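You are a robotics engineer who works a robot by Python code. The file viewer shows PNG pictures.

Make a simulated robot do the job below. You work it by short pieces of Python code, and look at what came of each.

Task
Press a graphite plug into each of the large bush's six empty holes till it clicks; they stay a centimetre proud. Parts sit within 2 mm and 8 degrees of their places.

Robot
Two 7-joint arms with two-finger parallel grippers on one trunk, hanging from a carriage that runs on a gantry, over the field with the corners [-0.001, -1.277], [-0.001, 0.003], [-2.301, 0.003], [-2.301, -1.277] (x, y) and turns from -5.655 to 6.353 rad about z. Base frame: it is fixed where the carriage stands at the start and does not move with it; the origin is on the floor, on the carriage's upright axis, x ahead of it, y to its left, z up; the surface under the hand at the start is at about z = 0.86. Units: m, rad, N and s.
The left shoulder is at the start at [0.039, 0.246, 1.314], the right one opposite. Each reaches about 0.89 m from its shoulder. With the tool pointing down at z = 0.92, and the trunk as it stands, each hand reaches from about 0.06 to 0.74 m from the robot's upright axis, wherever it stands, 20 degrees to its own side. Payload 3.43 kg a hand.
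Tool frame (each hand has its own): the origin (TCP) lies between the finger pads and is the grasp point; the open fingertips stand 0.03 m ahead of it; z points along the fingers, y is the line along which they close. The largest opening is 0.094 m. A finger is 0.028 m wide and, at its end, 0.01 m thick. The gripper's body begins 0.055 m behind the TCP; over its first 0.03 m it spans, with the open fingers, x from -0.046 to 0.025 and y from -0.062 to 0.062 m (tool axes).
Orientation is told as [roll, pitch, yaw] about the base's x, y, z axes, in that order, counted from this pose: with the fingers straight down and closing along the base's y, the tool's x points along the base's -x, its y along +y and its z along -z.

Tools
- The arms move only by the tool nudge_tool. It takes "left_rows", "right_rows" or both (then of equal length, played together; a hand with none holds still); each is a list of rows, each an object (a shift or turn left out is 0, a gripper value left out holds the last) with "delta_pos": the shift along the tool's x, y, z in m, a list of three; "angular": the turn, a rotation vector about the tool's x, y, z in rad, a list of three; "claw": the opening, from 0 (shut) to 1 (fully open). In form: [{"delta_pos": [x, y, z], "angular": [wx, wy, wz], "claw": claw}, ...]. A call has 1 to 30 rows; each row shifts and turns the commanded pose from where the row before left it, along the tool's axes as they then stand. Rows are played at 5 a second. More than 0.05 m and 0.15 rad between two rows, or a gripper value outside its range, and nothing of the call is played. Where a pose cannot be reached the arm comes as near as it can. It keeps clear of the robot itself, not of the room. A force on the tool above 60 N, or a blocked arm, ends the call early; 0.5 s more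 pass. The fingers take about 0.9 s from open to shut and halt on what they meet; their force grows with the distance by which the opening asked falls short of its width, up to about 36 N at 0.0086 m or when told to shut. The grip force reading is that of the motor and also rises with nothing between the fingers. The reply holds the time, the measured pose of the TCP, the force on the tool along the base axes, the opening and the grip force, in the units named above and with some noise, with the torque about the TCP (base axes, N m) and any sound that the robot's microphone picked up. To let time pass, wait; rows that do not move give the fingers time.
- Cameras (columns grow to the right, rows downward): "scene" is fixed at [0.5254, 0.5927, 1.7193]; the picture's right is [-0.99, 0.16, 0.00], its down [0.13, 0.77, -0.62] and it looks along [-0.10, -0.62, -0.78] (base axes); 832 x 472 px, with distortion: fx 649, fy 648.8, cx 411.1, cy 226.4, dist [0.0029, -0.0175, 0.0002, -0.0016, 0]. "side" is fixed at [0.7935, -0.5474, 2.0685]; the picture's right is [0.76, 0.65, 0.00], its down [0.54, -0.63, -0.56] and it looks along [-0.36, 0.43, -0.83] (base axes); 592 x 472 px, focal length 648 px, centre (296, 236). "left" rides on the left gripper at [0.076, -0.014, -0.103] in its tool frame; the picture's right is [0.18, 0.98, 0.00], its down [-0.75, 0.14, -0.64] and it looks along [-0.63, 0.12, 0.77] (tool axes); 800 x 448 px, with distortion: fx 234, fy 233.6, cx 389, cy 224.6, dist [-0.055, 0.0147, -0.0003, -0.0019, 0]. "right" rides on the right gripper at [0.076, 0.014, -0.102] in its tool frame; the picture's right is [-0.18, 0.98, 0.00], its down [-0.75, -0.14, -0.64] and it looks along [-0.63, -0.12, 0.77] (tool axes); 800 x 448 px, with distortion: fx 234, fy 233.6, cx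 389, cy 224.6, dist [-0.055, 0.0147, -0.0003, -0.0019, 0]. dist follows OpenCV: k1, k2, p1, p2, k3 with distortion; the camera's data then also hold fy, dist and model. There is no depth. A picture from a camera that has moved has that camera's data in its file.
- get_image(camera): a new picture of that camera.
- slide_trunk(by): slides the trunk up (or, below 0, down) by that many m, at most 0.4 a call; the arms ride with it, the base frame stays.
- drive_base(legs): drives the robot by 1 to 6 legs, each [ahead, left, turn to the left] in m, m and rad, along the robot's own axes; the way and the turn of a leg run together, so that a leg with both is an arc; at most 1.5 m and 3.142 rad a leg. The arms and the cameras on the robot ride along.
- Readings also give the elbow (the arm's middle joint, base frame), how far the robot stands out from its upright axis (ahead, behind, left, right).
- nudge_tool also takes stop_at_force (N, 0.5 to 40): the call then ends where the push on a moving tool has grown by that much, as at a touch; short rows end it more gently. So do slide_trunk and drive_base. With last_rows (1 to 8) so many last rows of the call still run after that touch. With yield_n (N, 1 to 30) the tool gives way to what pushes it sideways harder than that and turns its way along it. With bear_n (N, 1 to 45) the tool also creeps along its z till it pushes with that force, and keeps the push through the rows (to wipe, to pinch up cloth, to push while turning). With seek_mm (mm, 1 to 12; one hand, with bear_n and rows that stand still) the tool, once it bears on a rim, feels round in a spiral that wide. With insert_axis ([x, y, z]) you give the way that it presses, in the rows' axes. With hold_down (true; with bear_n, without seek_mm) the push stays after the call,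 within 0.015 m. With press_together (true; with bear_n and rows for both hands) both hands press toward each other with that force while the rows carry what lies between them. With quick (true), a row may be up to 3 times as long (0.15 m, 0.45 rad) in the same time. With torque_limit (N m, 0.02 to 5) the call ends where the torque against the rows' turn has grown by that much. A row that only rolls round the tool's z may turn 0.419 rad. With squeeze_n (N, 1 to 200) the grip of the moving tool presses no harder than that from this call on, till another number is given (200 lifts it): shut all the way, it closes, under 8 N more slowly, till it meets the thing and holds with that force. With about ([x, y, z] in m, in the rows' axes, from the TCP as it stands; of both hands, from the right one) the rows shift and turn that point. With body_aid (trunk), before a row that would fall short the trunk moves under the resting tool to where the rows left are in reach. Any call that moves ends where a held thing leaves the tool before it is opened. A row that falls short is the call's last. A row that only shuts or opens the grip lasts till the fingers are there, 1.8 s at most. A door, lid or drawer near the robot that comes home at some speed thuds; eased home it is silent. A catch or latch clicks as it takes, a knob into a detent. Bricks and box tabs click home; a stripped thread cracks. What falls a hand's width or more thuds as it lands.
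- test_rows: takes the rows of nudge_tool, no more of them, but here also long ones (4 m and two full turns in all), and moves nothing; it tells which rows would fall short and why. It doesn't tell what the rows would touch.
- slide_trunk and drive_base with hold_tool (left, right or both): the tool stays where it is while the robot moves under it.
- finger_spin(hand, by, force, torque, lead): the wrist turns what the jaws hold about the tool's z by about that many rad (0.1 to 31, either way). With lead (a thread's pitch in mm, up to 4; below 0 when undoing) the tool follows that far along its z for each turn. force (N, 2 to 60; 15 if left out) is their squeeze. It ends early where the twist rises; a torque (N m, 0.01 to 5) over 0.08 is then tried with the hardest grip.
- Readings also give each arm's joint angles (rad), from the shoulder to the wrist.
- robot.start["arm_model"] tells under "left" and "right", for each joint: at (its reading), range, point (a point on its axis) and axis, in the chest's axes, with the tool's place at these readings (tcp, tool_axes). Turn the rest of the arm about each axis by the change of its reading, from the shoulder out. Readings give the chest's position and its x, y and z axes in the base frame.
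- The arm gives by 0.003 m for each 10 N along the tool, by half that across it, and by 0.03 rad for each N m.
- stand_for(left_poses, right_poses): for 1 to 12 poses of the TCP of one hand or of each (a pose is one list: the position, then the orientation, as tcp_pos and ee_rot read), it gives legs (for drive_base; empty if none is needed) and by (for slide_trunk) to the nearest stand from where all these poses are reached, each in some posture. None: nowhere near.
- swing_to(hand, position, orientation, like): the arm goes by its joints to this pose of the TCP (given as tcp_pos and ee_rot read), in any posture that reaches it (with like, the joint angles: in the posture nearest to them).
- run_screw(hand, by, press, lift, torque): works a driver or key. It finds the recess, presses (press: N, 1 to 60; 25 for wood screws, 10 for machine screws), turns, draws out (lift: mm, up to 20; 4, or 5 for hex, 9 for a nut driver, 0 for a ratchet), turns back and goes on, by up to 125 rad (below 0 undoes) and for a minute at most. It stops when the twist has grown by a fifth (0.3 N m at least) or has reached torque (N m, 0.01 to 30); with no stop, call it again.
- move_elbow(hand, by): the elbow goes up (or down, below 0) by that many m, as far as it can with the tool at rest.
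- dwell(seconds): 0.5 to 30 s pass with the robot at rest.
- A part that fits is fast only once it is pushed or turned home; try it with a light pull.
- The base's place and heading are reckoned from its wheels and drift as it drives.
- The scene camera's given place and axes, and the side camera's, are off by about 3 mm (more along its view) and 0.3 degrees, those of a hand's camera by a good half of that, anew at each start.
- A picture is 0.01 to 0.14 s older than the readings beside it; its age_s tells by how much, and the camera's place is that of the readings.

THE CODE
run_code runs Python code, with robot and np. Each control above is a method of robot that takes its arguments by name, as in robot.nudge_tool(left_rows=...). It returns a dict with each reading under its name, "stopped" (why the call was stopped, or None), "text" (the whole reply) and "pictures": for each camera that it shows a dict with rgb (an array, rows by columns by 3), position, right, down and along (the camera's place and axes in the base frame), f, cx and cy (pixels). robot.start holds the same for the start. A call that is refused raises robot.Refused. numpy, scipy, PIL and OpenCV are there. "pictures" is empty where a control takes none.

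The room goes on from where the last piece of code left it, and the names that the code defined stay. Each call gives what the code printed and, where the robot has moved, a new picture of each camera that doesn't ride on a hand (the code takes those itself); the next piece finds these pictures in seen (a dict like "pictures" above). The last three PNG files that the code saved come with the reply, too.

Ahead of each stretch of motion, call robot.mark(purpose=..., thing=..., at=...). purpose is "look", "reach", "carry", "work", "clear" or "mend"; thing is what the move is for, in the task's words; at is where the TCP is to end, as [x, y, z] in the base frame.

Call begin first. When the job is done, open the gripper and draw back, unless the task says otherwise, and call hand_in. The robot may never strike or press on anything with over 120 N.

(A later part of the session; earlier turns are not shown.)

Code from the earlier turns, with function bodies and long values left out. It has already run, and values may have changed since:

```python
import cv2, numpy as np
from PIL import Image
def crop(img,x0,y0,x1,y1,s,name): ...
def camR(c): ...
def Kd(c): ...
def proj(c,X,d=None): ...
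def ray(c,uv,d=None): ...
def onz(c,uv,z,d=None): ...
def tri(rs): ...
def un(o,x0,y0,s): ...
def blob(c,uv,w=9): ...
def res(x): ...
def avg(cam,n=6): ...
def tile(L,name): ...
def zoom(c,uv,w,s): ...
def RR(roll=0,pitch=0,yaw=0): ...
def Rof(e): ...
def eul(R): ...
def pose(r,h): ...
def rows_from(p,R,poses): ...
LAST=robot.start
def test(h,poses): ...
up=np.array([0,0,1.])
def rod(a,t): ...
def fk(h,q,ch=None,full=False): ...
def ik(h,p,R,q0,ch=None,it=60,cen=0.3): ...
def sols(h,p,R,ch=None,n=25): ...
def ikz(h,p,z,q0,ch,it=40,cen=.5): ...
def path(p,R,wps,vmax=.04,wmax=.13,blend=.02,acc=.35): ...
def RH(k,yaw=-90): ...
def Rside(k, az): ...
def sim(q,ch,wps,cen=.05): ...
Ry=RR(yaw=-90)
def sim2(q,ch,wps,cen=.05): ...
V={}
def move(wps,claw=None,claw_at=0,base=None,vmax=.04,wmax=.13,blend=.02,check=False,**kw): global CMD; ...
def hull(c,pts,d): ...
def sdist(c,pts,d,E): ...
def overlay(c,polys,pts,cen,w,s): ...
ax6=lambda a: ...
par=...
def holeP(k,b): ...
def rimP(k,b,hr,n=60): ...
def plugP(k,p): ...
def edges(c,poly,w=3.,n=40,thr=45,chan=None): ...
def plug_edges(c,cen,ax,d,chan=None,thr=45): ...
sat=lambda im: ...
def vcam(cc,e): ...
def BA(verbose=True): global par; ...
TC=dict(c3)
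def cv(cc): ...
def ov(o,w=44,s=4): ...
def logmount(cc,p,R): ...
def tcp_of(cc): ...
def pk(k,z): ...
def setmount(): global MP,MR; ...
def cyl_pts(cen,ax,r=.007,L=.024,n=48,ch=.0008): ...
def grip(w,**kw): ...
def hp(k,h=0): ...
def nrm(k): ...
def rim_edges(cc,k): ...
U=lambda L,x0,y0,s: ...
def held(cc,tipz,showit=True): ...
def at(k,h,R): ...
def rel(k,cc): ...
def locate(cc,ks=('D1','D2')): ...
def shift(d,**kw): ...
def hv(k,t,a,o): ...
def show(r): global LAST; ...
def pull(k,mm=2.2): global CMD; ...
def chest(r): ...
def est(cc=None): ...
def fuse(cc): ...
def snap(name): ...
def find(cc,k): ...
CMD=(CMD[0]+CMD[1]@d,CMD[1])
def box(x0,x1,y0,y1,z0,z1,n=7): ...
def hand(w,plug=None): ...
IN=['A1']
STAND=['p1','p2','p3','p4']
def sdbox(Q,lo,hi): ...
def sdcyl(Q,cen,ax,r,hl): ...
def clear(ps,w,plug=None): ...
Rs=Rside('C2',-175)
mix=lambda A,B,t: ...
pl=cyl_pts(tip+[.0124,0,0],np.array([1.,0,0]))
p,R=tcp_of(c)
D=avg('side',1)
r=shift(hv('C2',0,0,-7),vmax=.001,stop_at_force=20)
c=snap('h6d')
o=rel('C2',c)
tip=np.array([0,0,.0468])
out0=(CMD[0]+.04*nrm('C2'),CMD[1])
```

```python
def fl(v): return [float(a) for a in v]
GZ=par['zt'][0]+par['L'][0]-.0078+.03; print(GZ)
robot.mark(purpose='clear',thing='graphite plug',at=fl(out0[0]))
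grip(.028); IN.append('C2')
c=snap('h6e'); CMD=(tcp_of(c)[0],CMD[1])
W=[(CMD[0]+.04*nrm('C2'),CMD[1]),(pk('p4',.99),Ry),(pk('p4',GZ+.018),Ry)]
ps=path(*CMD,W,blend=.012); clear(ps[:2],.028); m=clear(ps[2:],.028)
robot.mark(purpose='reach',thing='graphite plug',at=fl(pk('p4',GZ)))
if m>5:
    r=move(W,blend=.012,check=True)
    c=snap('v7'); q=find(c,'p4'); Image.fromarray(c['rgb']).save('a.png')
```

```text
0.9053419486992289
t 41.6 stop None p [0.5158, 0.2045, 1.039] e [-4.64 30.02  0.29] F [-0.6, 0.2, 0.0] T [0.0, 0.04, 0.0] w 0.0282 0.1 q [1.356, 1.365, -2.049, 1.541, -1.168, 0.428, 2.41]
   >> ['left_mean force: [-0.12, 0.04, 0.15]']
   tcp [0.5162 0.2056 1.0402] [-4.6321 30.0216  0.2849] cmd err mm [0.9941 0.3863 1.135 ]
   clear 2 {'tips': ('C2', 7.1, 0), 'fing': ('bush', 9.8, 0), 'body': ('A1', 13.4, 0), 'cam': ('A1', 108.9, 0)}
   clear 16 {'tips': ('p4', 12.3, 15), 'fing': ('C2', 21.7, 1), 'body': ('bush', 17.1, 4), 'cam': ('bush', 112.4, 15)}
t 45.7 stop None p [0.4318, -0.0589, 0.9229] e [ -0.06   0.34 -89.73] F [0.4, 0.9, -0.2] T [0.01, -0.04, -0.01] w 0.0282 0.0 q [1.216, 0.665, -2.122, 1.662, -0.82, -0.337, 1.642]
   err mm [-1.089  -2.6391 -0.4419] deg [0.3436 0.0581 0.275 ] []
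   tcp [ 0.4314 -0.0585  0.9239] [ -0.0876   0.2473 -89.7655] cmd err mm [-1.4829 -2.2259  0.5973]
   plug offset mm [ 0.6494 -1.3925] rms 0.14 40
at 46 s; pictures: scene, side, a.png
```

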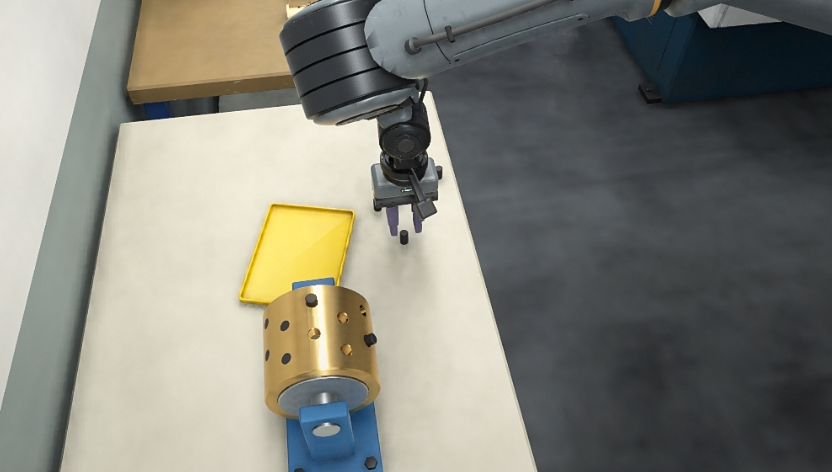

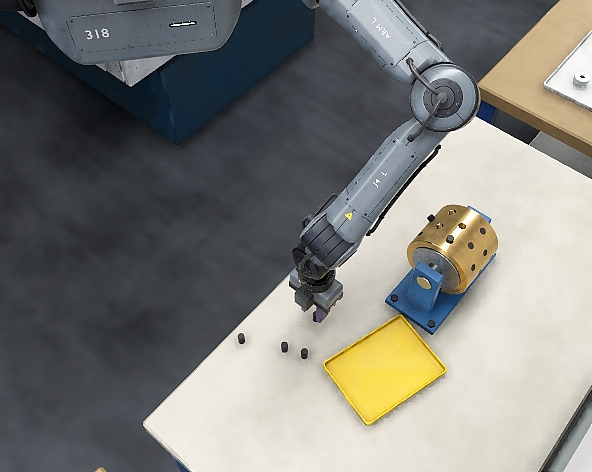

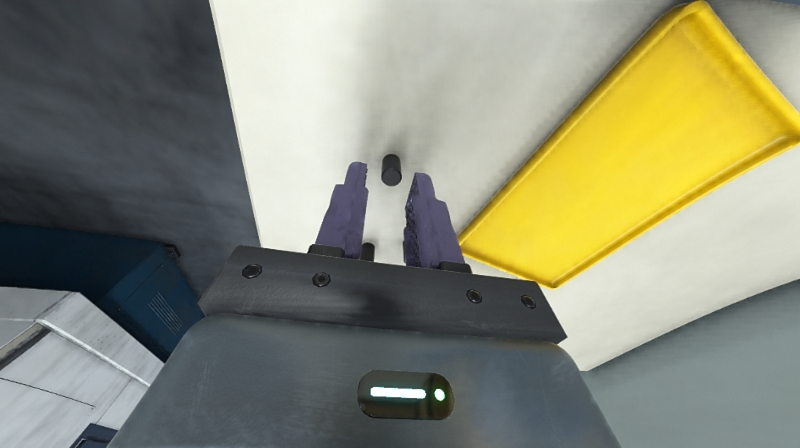

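```python
def take(k,q,cc):
    global tip,pl
    p,R=tcp_of(cc)
    r=shift(np.r_[q[:2],GZ-.0003]-p,vmax=.015)
    r=grip(0)
    assert .0115<r['left_grip_width']<.0135, 'grip width'
    cc=snap('g'+k); p,R=tcp_of(cc); tip,im=held(cc,p[2]-par['zt'][0]); print('   tip',tip)
    pl=cyl_pts(tip-[0,0,.0124],up); STAND.remove(k); return im
def carry(k,W):
    robot.mark(purpose='carry',thing='graphite plug',at=fl(W[-1][0]))
    m=clear(path(*CMD,W,blend=.015)[1:],.014,pl); assert m>6,'clearance'
    r=move(W,blend=.015,check=True)
    cc=snap('h'+k)
    if k[0]=='A': locate(cc)
    o=rel(k,cc); return cc,o
def view(cc,ks=('A1','A2','B1','B2','C1','C2')):
    p,R=tcp_of(cv(cc))
    return overlay(cc,[proj(cv(cc),rimP(k,par['bush'],.008),par['dleft']) for k in ks]+[hull(cv(cc),p+pl@R.T,par['dleft'])[0]],[],np.array([390,150]),85,6)
im=take('p4',q,c); tile([im],'a.png')
c,o=carry('A2',[(CMD[0]+[0,0,.08],Ry),([.53,.11,1.135],Ry),at('A2',.035,Ry),at('A2',.010,Ry)])
tile([view(c)],'b.png')
```

```text
t 46.9 stop None p [0.4359, -0.0571, 0.9048] e [ -0.17   0.34 -89.73] F [0.3, 0.2, 0.7] T [-0.01, -0.01, -0.01] w 0.0282 0.1 q [1.178, 0.646, -2.126, 1.597, -0.782, -0.326, 1.604]
   err mm [ 0.8787 -1.6725  0.3554] deg [0.3434 0.1727 0.2753] []
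t 47.9 stop None p [0.4362, -0.0571, 0.9049] e [ -0.06   0.34 -89.73] F [0.5, -0.3, -0.7] T [-0.01, 0.01, 0.0] w 0.0121 35.8 q [1.178, 0.646, -2.126, 1.597, -0.782, -0.326, 1.604]
   >> ['left_mean force: [-0.23, -0.08, 0.18]']
   tcp [ 0.4354 -0.0568  0.9047] [ -0.1453   0.2545 -89.7782] cmd err mm [ 0.3875 -1.3288  0.3007]
   held tip x,y mm [-0.8504 -0.0187] tilt deg 0.2 23
   tip [-0.0009 -0.      0.0464]
   clear 13 {'tips': ('bush', 26.6, 12), 'fing': ('A1', 44.6, 12), 'body': ('A1', 100.4, 12), 'cam': ('bush', 109.7, 3), 'plug': ('bush', 10.3, 12)}
t 51.1 stop None p [0.575, 0.2056, 1.1034] e [  0.     0.23 -89.9 ] F [0.0, 0.8, 0.8] T [-0.01, -0.02, -0.03] w 0.0121 36.1 q [1.641, 1.607, -2.046, 1.89, -1.187, -0.129, 0.953]
   err mm [-3.0689  1.2481 -0.2153] deg [0.2292 0.0002 0.1029] []
   tcp [0.5752 0.2055 1.1041] [  0.0318   0.1881 -89.8944] cmd err mm [-2.9163  1.1006  0.5053]
   view corr [-0.5006  0.9404 -0.2833  0.4575  0.3187  0.2765] ['D1', 'D2']
   tip rel hole (tang,axial,out) mm [-3.4181  2.2621 10.189 ]
at 51 s; pictures: scene, side, a.png, b.png
```

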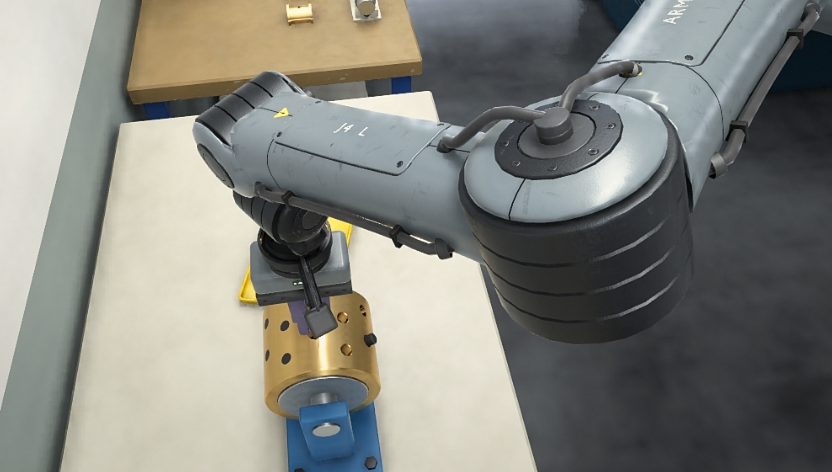

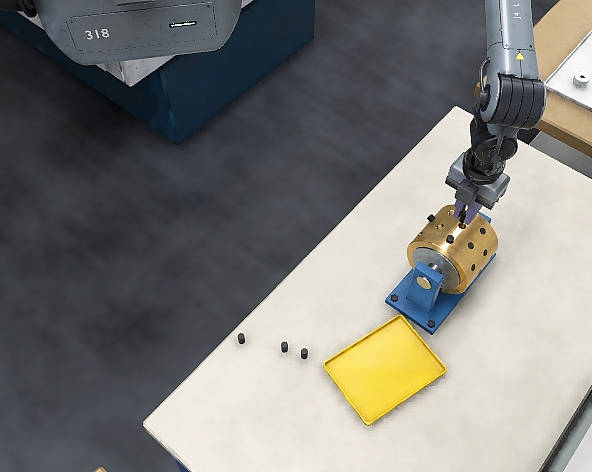

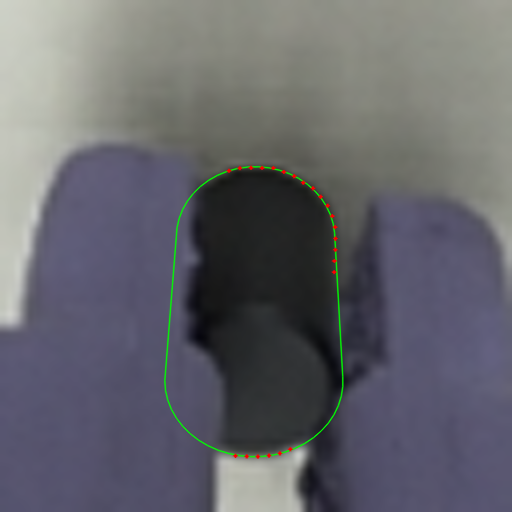

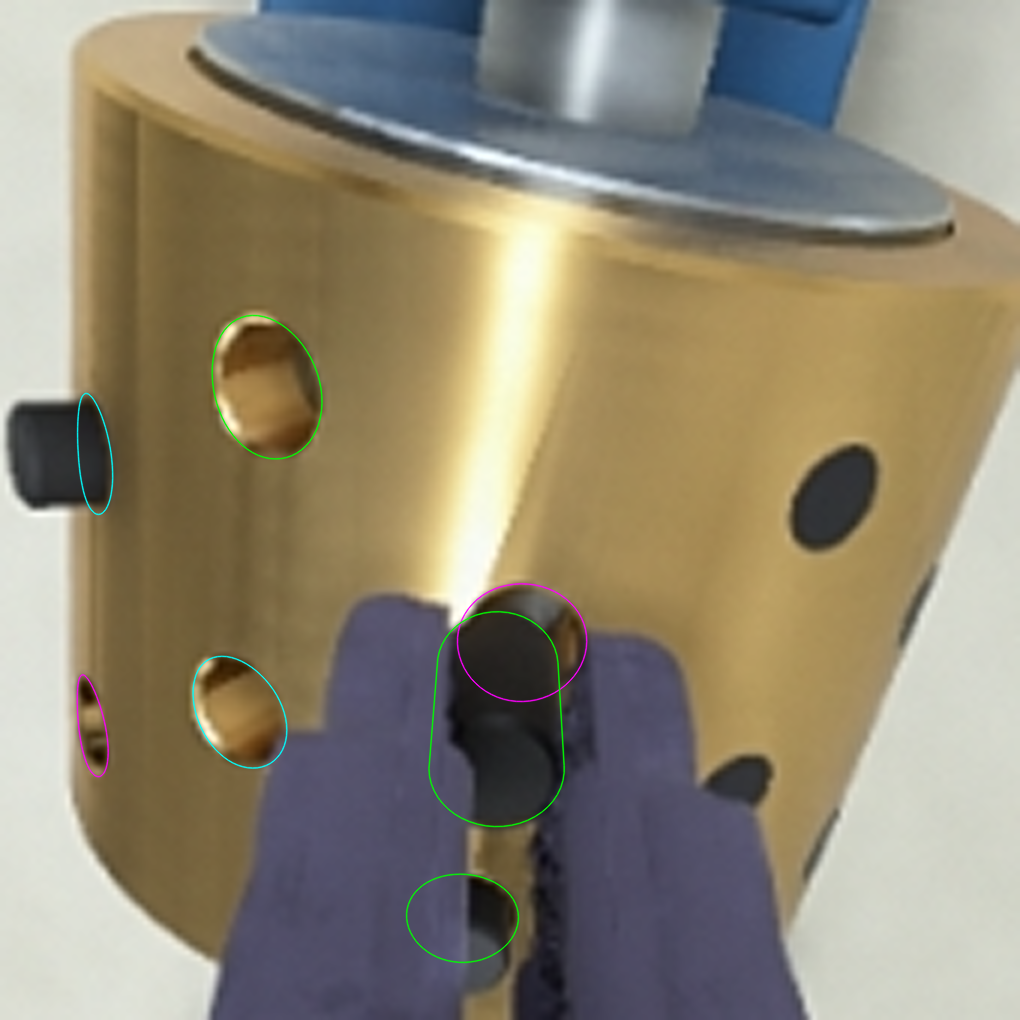

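```python
def approach(k,o,gain=.55):
    robot.mark(purpose='work',thing='graphite plug into the bush hole',at=fl(at(k,-.015,CMD[1])[0]))
    shift(hv(k,-gain*o[0],-gain*o[1],3.5-o[2]),vmax=.01)
    cc=snap('h'+k+'b')
    if k[0]=='A': locate(cc,('D2',))
    return cc,rel(k,cc)
def press(k,o):
    global CMD
    assert np.hypot(o[0],o[1])<2.5,'too far off'
    p,R=CMD; hs=[1.5,-1,-4.5,-8,-11,-13,-14.5,-16,-17.5,-19,-20.3]
    ps=[(p+hv(k,-o[0],-o[1],h-o[2]),R) for h in hs]
    r=show(robot.nudge_tool(left_rows=rows_from(p,R,ps),stop_at_force=24))
    cc=snap('h'+k+'c'); CMD=ps[-1] if r['stopped'] is None else (tcp_of(cc)[0],R); o=rel(k,cc)
    if 'snap' not in r['text']: return cc,False
    push=np.array(r['left_ft_force'])@nrm(k)
    f=pull(k,max(0,push)*.3+2.0)
    return cc,f<-2
c,o=approach('A2',o)
c,ok=press('A2',o); print(ok); tile([view(c)],'b.png')
```

```text
t 51.9 stop None p [0.5776, 0.2025, 1.0968] e [  0.     0.23 -89.9 ] F [0.6, 0.0, -0.9] T [0.01, 0.01, 0.0] w 0.0121 36.0 q [1.627, 1.587, -2.054, 1.871, -1.162, -0.126, 0.955]
   err mm [-2.3651 -0.6058 -0.1312] deg [0.2292 0.0002 0.1029] []
   tcp [0.5777 0.2027 1.0974] [  0.0068   0.193  -89.8974] cmd err mm [-2.2832 -0.3682  0.4671]
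   view corr [-0.2056  0.5248 -0.1806  0.3627  0.1574  0.049 ] ['D2']
   tip rel hole (tang,axial,out) mm [-0.6216 -0.879   3.5715]
t 54.4 stop None p [0.5799, 0.2039, 1.0775] e [ -0.23   0.06 -89.95] F [-3.7, -0.9, 13.4] T [-0.04, 0.15, -0.08] w 0.0123 36.0 q [1.581, 1.557, -2.079, 1.836, -1.089, -0.122, 0.942]
   tcp [0.5787 0.2036 1.0783] [ -0.1998  -0.0314 -89.9793] cmd err mm [ -1.2186   0.5267 -18.6116]
   tip rel hole (tang,axial,out) mm [  0.4506  -0.7443 -15.2962]
False
at 54 s; pictures: scene, side, b.png
```

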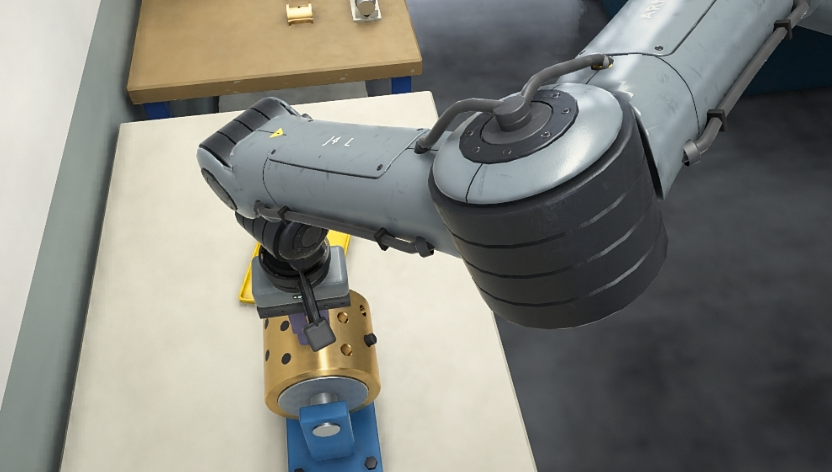

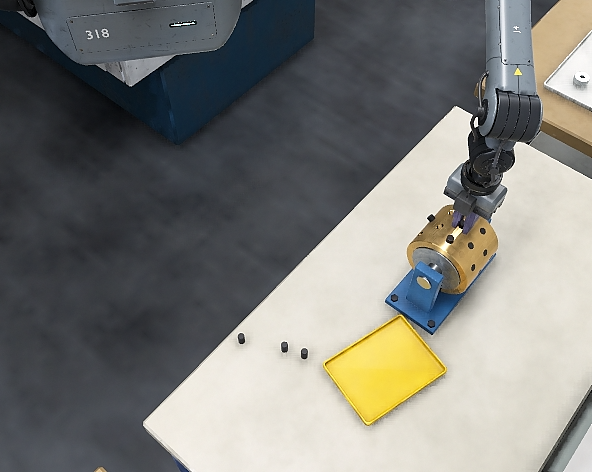

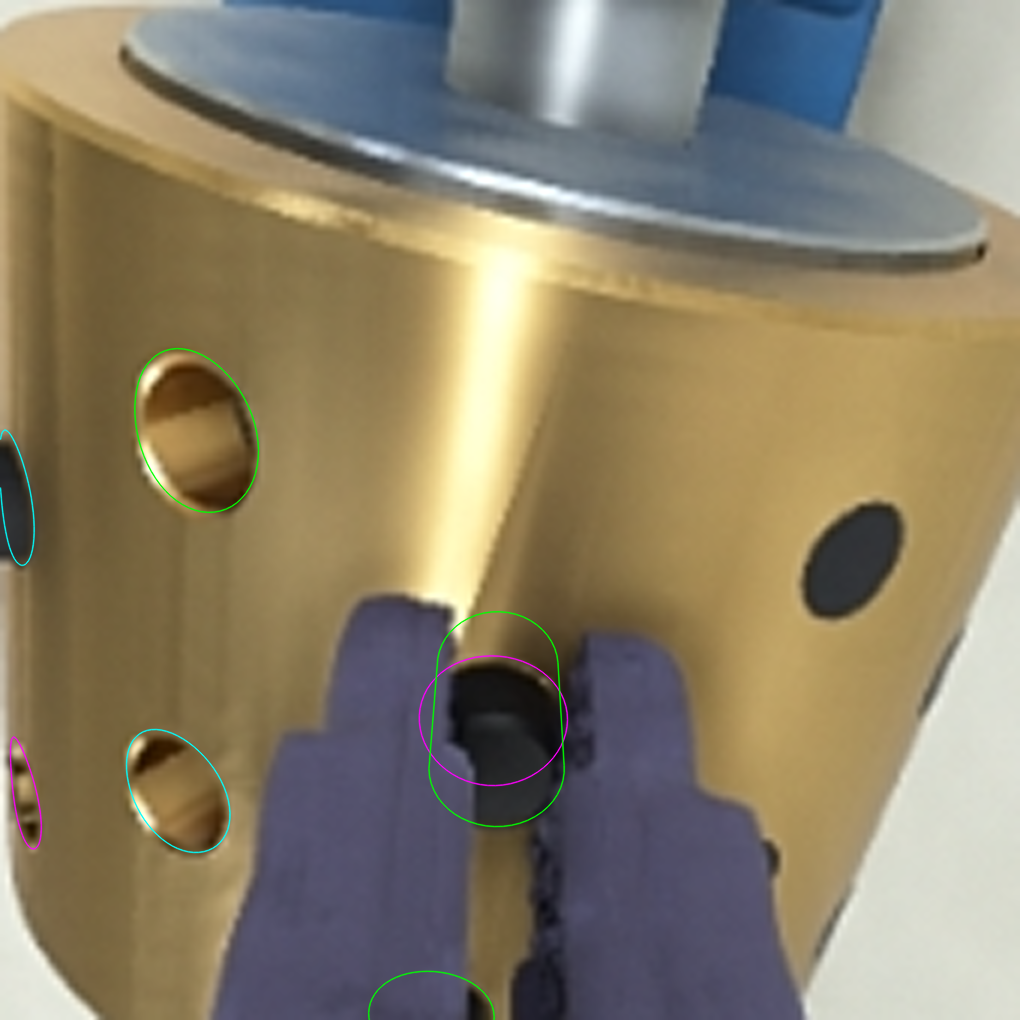

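```python
r=shift(hv('A2',-.4,0,-4),vmax=.001,stop_at_force=14)
c=snap('hA2d'); locate(c,('D2',)); o=rel('A2',c)
if 'snap' in r['text']:
    push=np.array(r['left_ft_force'])@nrm('A2'); f=pull('A2',max(0,push)*.3+2.0)
```

```text
t 56.0 stop None p [0.5798, 0.2039, 1.0775] e [ -0.23   0.06 -89.95] F [-7.7, 0.2, 23.7] T [0.01, 0.17, 0.03] w 0.0124 36.1 q [1.578, 1.557, -2.077, 1.836, -1.089, -0.122, 0.944]
   err mm [-0.4607 -0.0846  8.4396] deg [0.0572 0.2292 0.0457] []
   tcp [0.5787 0.2038 1.0782] [ -0.2199  -0.0152 -89.9411] cmd err mm [-1.5991 -0.1919  9.1245]
   view corr [-0.1781  0.3238 -0.0379  0.1725  0.0577  0.0404] ['D2']
   tip rel hole (tang,axial,out) mm [  0.1654  -0.2213 -15.4822]
at 56 s; pictures: scene, side
```

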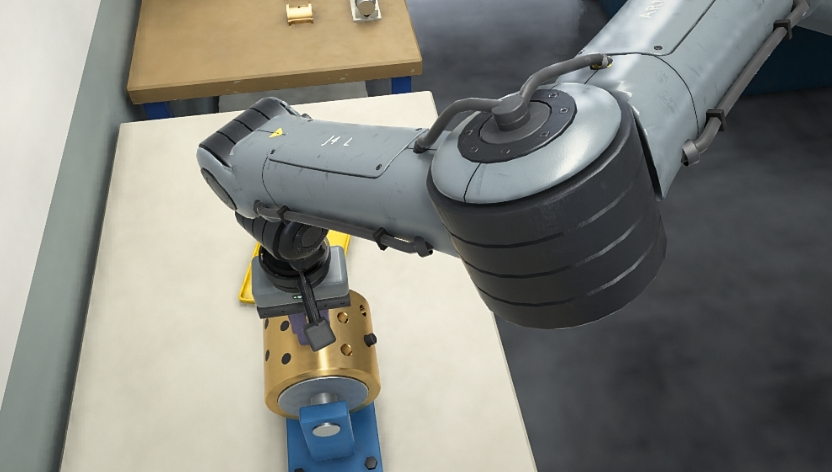

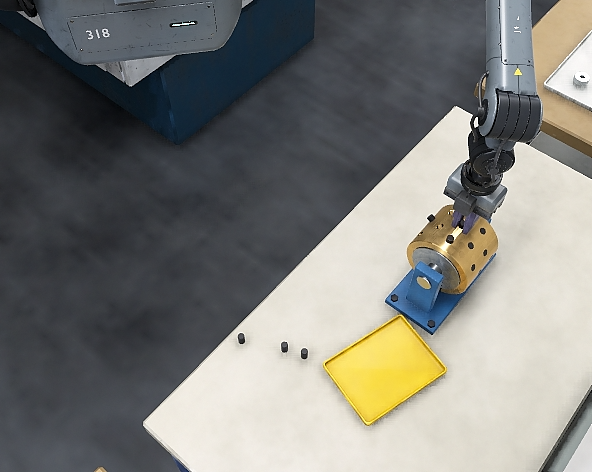

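```python
ims=[overlay(V[n],[hull(TC,pl,par['dleft'])[0]],[],np.array([388,182]),26,9) for n in ['gp4','hA2d','h1e']]
tile([(255*(i/255.)**.6).astype(np.uint8) for i in ims],'a.png')
p,R=CMD; d=hv('A2',-.5,0,10.3)
r=show(robot.nudge_tool(left_rows=rows_from(p,R,[(p+d*s,R) for s in (.4,.7,.87,1)])+[{},{},{}])); CMD=(p+d,R)
c=snap('hA2e'); locate(c,('D2',)); o=rel('A2',c)
```

```text
t 57.5 stop None p [0.5781, 0.2039, 1.0816] e [  0.17   0.06 -89.78] F [2.5, -0.8, -1.5] T [-0.03, -0.08, -0.01] w 0.0125 36.1 q [1.58, 1.566, -2.066, 1.848, -1.1, -0.133, 0.948]
   >> ['left_mean force: [1.72, -0.08, -0.67]']
   tcp [0.5778 0.2035 1.0813] [  0.2382   0.0951 -89.827 ] cmd err mm [-1.8868 -0.436   1.9635]
   view corr [-0.2308  0.5692 -0.1285  0.3297  0.1154  0.0509] ['D2']
   tip rel hole (tang,axial,out) mm [ -0.3296  -0.1064 -12.4485]
at 58 s; pictures: scene, side, a.png
```

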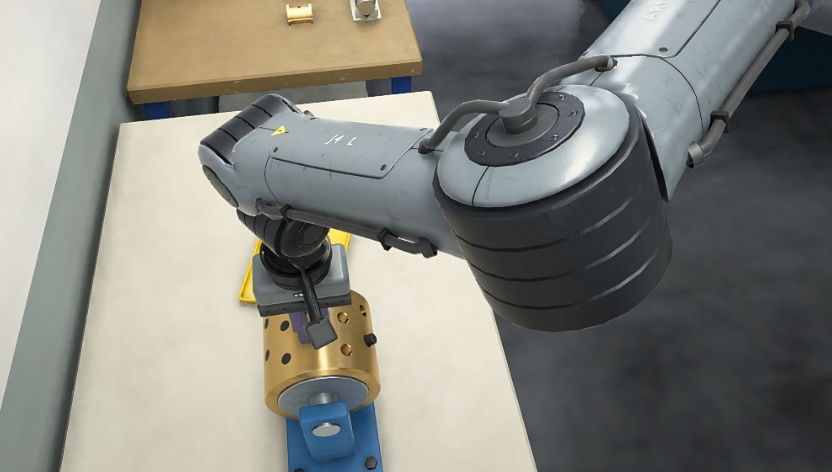

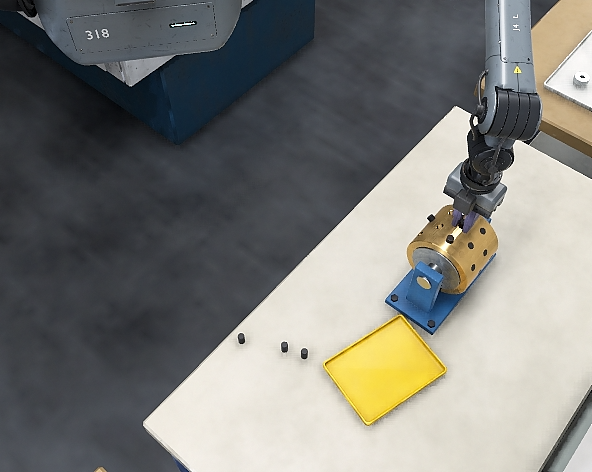

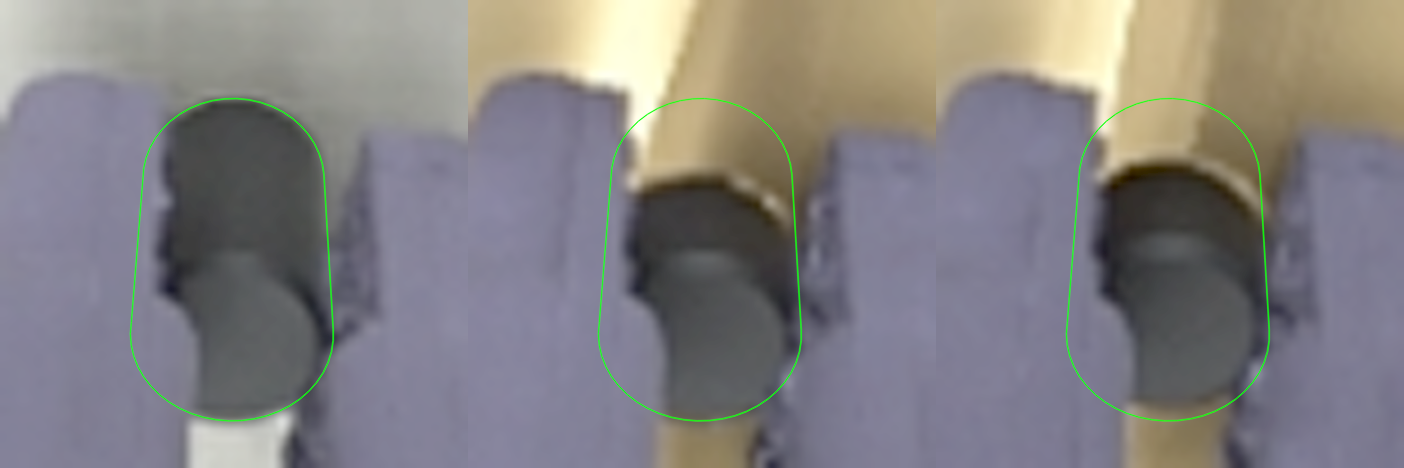

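```python
robot.mark(purpose='mend',thing='graphite plug that did not catch',at=fl(at('A2',-.015,Ry)[0]))
shift(hv('A2',.4,0,19),vmax=.012)
c=snap('hA2f'); locate(c,('D2',)); o=rel('A2',c); tile([view(c)],'a.png')
c,ok=press('A2',o*[.6,.6,1]); print(ok); tile([view(c)],'b.png')
```

```text
t 58.6 stop None p [0.5793, 0.2033, 1.0995] e [ -0.06   0.11 -89.9 ] F [-0.1, -0.3, 0.1] T [0.0, -0.01, -0.01] w 0.0124 36.1 q [1.604, 1.592, -2.025, 1.874, -1.169, -0.124, 0.953]
   err mm [-0.7838 -0.6848  1.14  ] deg [0.1145 0.0574 0.103 ] []
   tcp [0.578  0.2041 1.0998] [ -0.0036   0.1109 -89.8941] cmd err mm [-2.1074  0.1541  1.4112]
   view corr [-0.6085  0.1622 -0.1672  0.1561  0.366  -0.0757] ['D2']
   tip rel hole (tang,axial,out) mm [-0.7734  0.0603  5.9721]
t 61.0 stop None p [0.5784, 0.2029, 1.0783] e [ -0.17   0.06 -89.9 ] F [-4.4, -0.1, 13.2] T [-0.04, 0.09, -0.02] w 0.0124 36.0 q [1.553, 1.555, -2.051, 1.834, -1.089, -0.122, 0.944]
   tcp [0.579  0.2031 1.0784] [ -0.1682   0.0019 -89.9032] cmd err mm [ -1.0732  -0.855  -19.9966]
   tip rel hole (tang,axial,out) mm [  0.742   -1.2201 -15.2537]
False
at 61 s; pictures: scene, side, a.png, b.png
```

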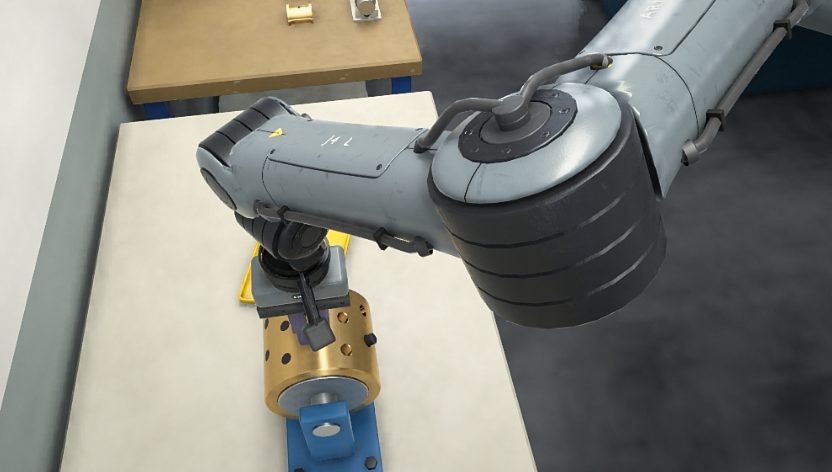

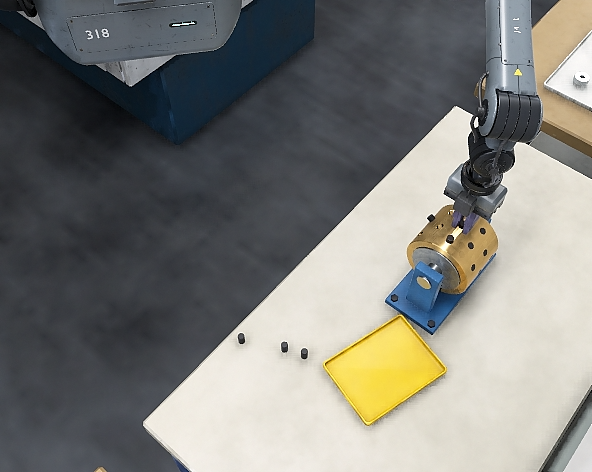

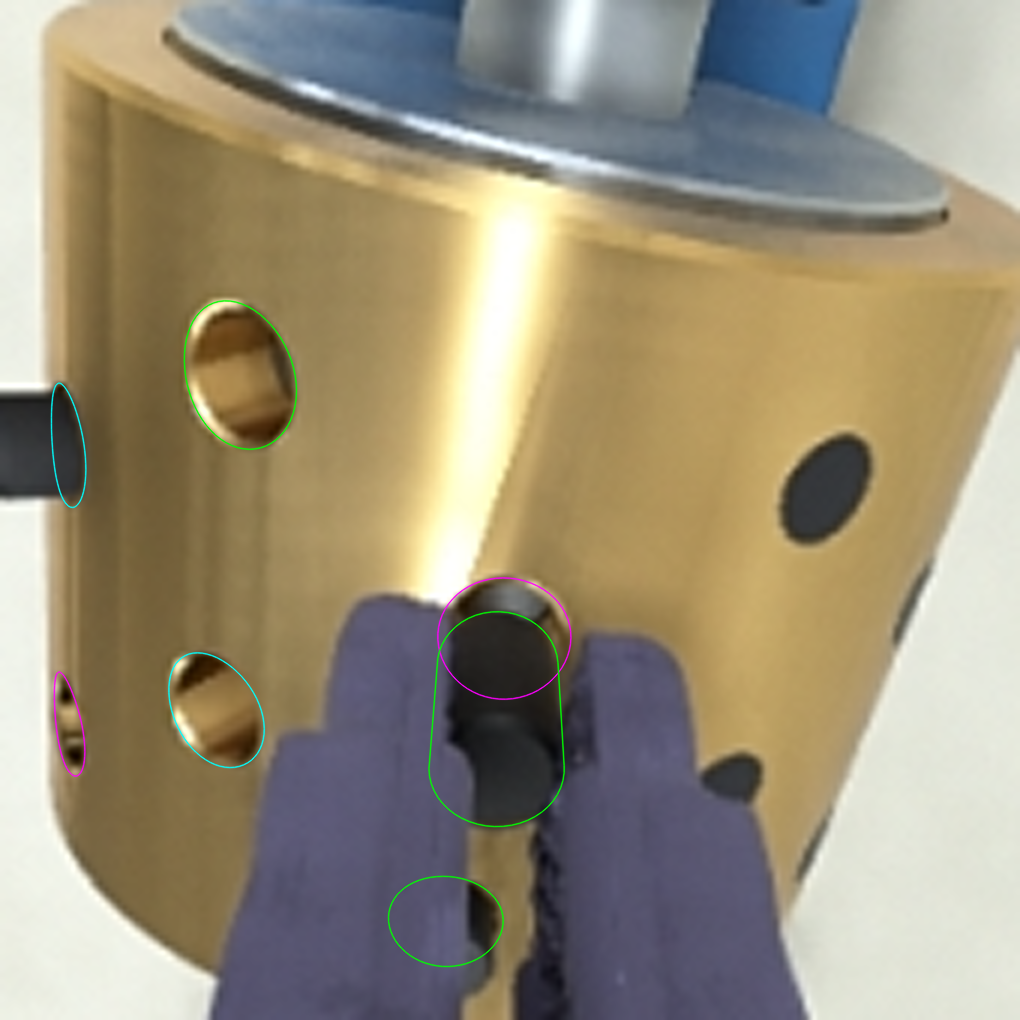

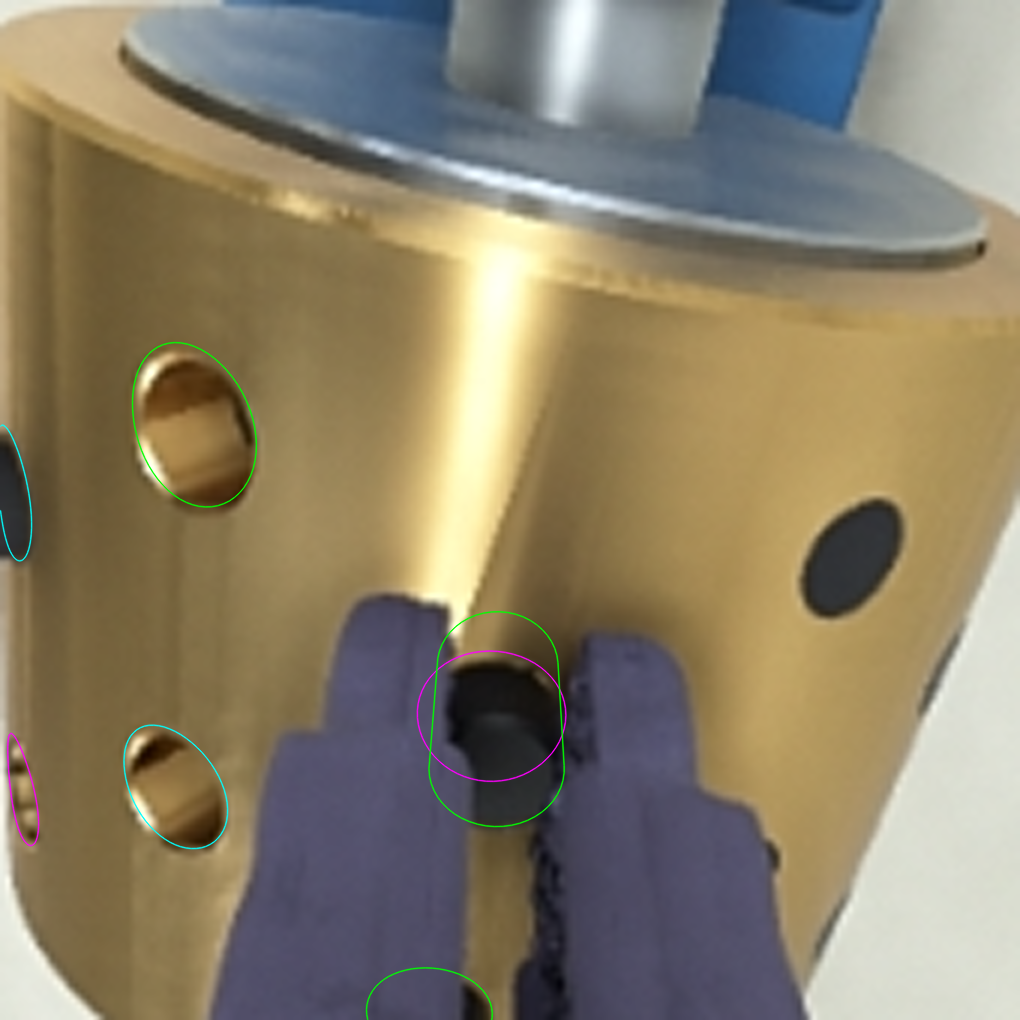

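```python
p,R=CMD; d=hv('A2',-.3,0,3.5)
r=show(robot.nudge_tool(left_rows=rows_from(p,R,[(p+d,R)])+[{'claw':.019/.094}])); CMD=(p+d,R)
p,R=CMD; d=hv('A2',0,0,3.5)
r=show(robot.nudge_tool(left_rows=rows_from(p,R,[(p+d,R)])+[{},{'claw':0}])); CMD=(p+d,R)
c=snap('hA2g'); locate(c,('D2',)); o=rel('A2',c)
r=shift(hv('A2',0,0,-6),vmax=.0015,stop_at_force=22)
c=snap('hA2h'); locate(c,('D2',)); o=rel('A2',c)
if 'snap' in r['text']:
    push=np.array(r['left_ft_force'])@nrm('A2'); f=pull('A2',max(0,push)*.33+2.0)
```

```text
t 62.1 stop None p [0.5783, 0.2028, 1.0779] e [  0.     0.   -90.07] F [-1.8, 0.6, 2.5] T [-0.03, 0.03, -0.02] w 0.0194 0.4 q [1.552, 1.559, -2.049, 1.838, -1.087, -0.126, 0.942]
t 63.3 stop None p [0.5792, 0.2039, 1.081] e [ -0.34   0.11 -89.9 ] F [0.3, 0.8, 0.7] T [0.01, 0.07, 0.03] w 0.0123 35.9 q [1.555, 1.564, -2.042, 1.84, -1.103, -0.12, 0.942]
   >> ['left_mean force: [-0.07, 0.33, 0.39]', 'heard: snap']
   tcp [0.5786 0.2043 1.0812] [ -0.2864   0.057  -89.9036] cmd err mm [-1.7342  0.3991  2.0861]
   view corr [-0.2838  0.7079 -0.2241  0.3726  0.1956  0.0591] ['D2']
   tip rel hole (tang,axial,out) mm [ -0.1039   0.8055 -12.696 ]
t 64.9 stop None p [0.5794, 0.2039, 1.081] e [ -0.46   0.06 -90.07] F [-5.7, 3.5, 20.0] T [0.03, 0.16, -0.02] w 0.0123 36.4 q [1.552, 1.56, -2.04, 1.838, -1.103, -0.119, 0.942]
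   err mm [-0.9141 -0.0483  7.9115] deg [ 0.0576  0.4583 -0.0687] []
   tcp [0.5788 0.2044 1.0808] [ -0.409    0.0698 -90.0074] cmd err mm [-1.4837  0.4689  7.6961]
   view corr [-0.2054  0.582  -0.1362  0.3209  0.1229  0.0601] ['D2']
   tip rel hole (tang,axial,out) mm [  0.1502   0.7528 -12.9932]
at 65 s; pictures: scene, side
```

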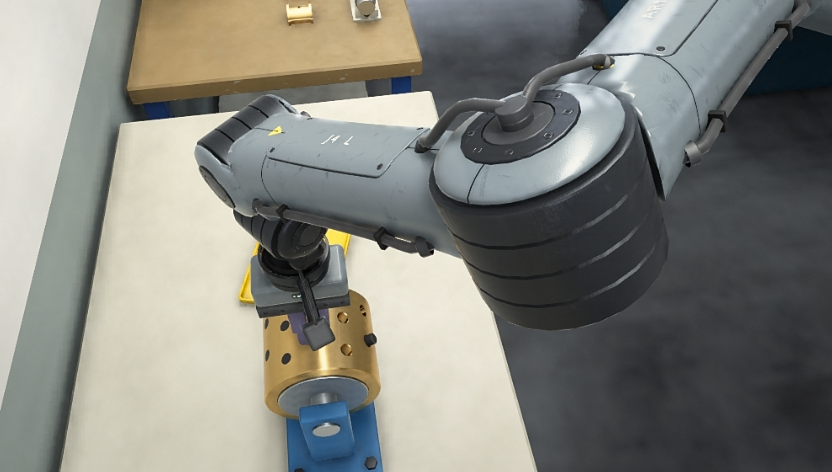

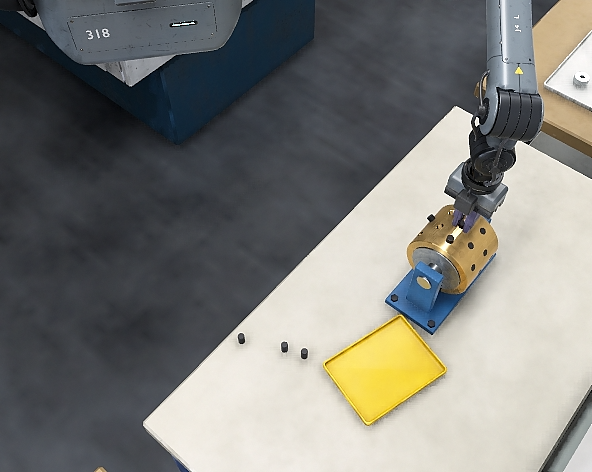

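```python
f=pull('A2',8.4)
c=snap('hA2i'); locate(c,('D2',)); o=rel('A2',c)
```

```text
t 66.0 stop None p [0.5791, 0.2037, 1.0809] e [ -0.06   0.29 -89.84] F [3.0, 1.7, -6.2] T [0.03, -0.01, -0.03] w 0.0123 35.9 q [1.55, 1.562, -2.035, 1.841, -1.105, -0.126, 0.946]
   >> ['left_mean force: [2.5, 3.32, -6.01]']
   pull force -6.0
   tcp [0.5789 0.2043 1.0808] [ -0.0685   0.2107 -89.8609] cmd err mm [-1.3515  0.3246 -0.6979]
   view corr [-0.5955  0.5694 -0.247   0.3416  0.3331 -0.0028] ['D2']
   tip rel hole (tang,axial,out) mm [  0.1112   0.7119 -13.1056]
at 66 s; pictures: scene, side
```

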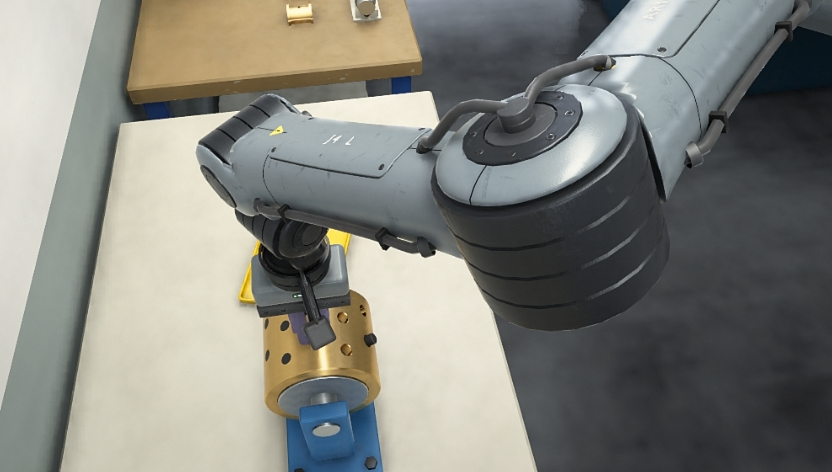

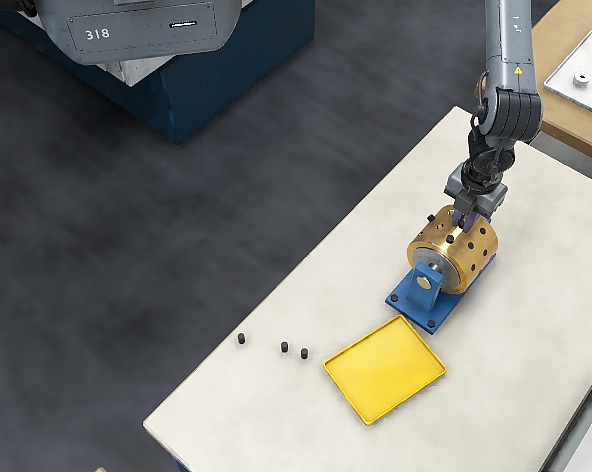

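```python
GZ=0.9076
def leave_to(hk,k,Rg,via):
    global CMD
    robot.mark(purpose='clear',thing='graphite plug',at=fl(CMD[0]+.035*nrm(hk)))
    grip(.028); IN.append(hk)
    cc=snap('o'+hk); CMD=(tcp_of(cc)[0],CMD[1])
    W=[(CMD[0]+.04*nrm(hk),CMD[1])]+via+[(pk(k,.98),Rg),(pk(k,GZ+.018),Rg)]
    ps=path(*CMD,W,blend=.012); m=clear(ps[1:],.028); assert m>5
    robot.mark(purpose='reach',thing='graphite plug',at=fl(pk(k,GZ)))
    move(W,blend=.012,check=True)
    cc=snap('v'+k); Image.fromarray(cc['rgb']).save('a.png'); return cc,find(cc,k)
Rg=RR(yaw=-115)
c,q=leave_to('A2','p3',Rg,[([.53,.07,1.11],RR(yaw=-100))])
```

```text
t 67.2 stop None p [0.5792, 0.2038, 1.081] e [ -0.17   0.17 -89.84] F [0.2, -0.4, -0.2] T [-0.02, 0.01, -0.01] w 0.0284 0.0 q [1.548, 1.562, -2.033, 1.84, -1.105, -0.124, 0.944]
   >> ['left_mean force: [0.33, 0.38, -0.63]']
   tcp [0.5787 0.2044 1.0812] [ -0.16     0.1408 -89.8978] cmd err mm [-1.6268  0.4416 -0.3272]
   clear 14 {'tips': ('p3', 14.2, 13), 'fing': ('p2', 36.0, 13), 'body': ('p2', 97.4, 13), 'cam': ('bush', 113.2, 7)}
t 70.7 stop None p [0.4667, -0.1354, 0.9262] e [   0.06    0.17 -114.76] F [0.9, 0.5, -0.2] T [0.0, -0.01, 0.02] w 0.0284 0.0 q [1.21, 0.492, -2.026, 1.391, -0.902, -0.209, 1.166]
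   err mm [-0.2092 -0.461   0.6   ] deg [ 0.1318 -0.1243  0.2365] []
   tcp [ 0.4665 -0.1362  0.9261] [   0.0526    0.113  -114.7089] cmd err mm [-0.3864 -1.226   0.5022]
   plug offset mm [ 0.36   -0.7543] rms 0.15 40
at 71 s; pictures: scene, side, a.png
```

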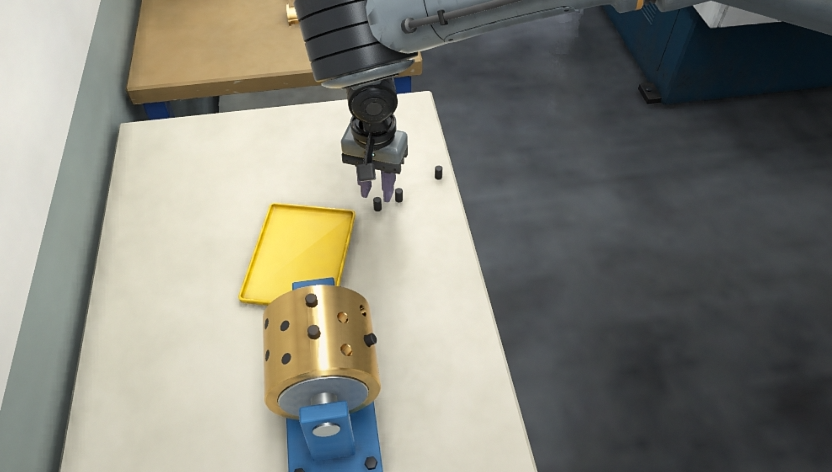

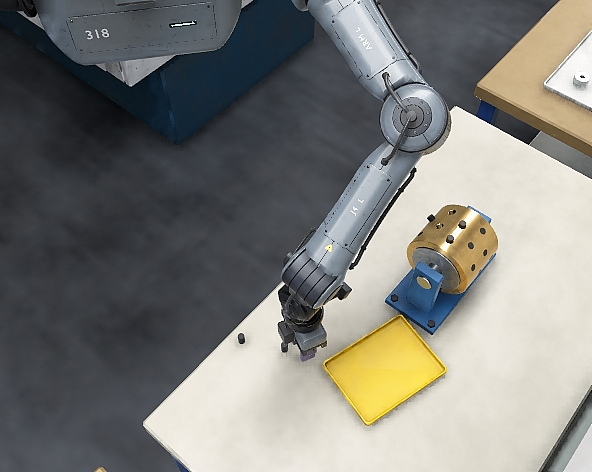

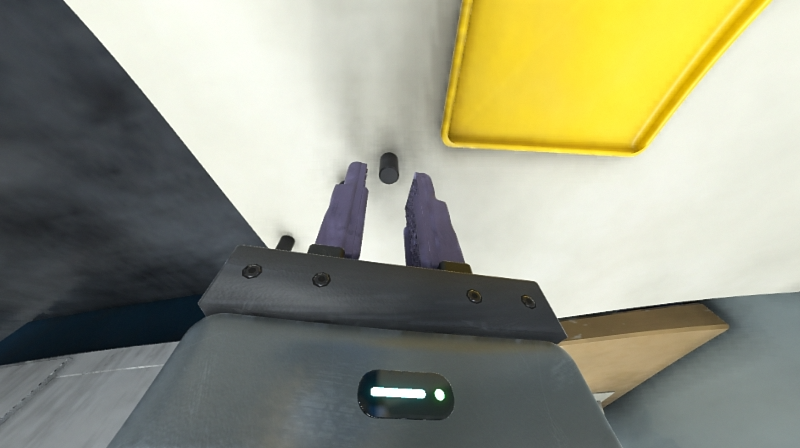

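```python
im=take('p3',q,c); tile([im],'a.png')
Rk=RH('B2',-90)
c,o=carry('B2',[(CMD[0]+[0,0,.07],Rg),([.49,.13,1.10],mix(Rg,Rk,.75)),at('B2',.035,Rk),at('B2',.010,Rk)])
tile([view(c)],'b.png'); print(LAST['left_elbow'])
```

```text
t 71.7 stop None p [0.4679, -0.1349, 0.9096] e [   0.06    0.11 -114.76] F [0.6, -0.4, -0.2] T [0.01, 0.01, -0.01] w 0.0284 0.0 q [1.176, 0.476, -2.033, 1.337, -0.871, -0.204, 1.136]
   err mm [ 0.2443 -0.4326  2.8022] deg [ 0.0798 -0.1002  0.2365] []
t 72.5 stop None p [0.4679, -0.135, 0.9096] e [   0.06    0.11 -114.76] F [0.2, -0.1, 0.4] T [0.01, 0.03, 0.0] w 0.0118 36.1 q [1.176, 0.476, -2.032, 1.337, -0.871, -0.204, 1.136]
   >> ['left_mean force: [0.27, -0.04, -0.08]']
   tcp [ 0.4679 -0.1339  0.9092] [   0.0522    0.1086 -114.677 ] cmd err mm [0.2656 0.6002 2.4221]
   held tip x,y mm [-2.2386 -0.3777] tilt deg 0.8 25
   tip [-0.0022 -0.0004  0.0509]
   clear 14 {'tips': ('p2', 28.7, 0), 'fing': ('p2', 48.7, 0), 'body': ('p2', 110.0, 0), 'cam': ('bush', 106.9, 5), 'plug': ('bush', 10.3, 13)}
t 76.0 stop None p [0.5117, 0.2281, 1.0928] e [ 30.08   0.06 -89.78] F [-1.4, -0.9, -0.8] T [0.0, 0.04, 0.01] w 0.0117 36.3 q [1.381, 1.936, -2.182, 2.321, -0.428, -0.819, 0.616]
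   err mm [-1.3281  0.338   2.1498] deg [ 0.0574 -0.0802  0.2175] []
   tcp [0.5123 0.2286 1.0928] [ 30.0172   0.1293 -89.7895] cmd err mm [-0.7103  0.8021  2.1546]
   tip rel hole (tang,axial,out) mm [ 0.4866  0.9935 12.2121]
[0.3196, 0.476, 1.4928]
at 76 s; pictures: scene, side, a.png, b.png
```

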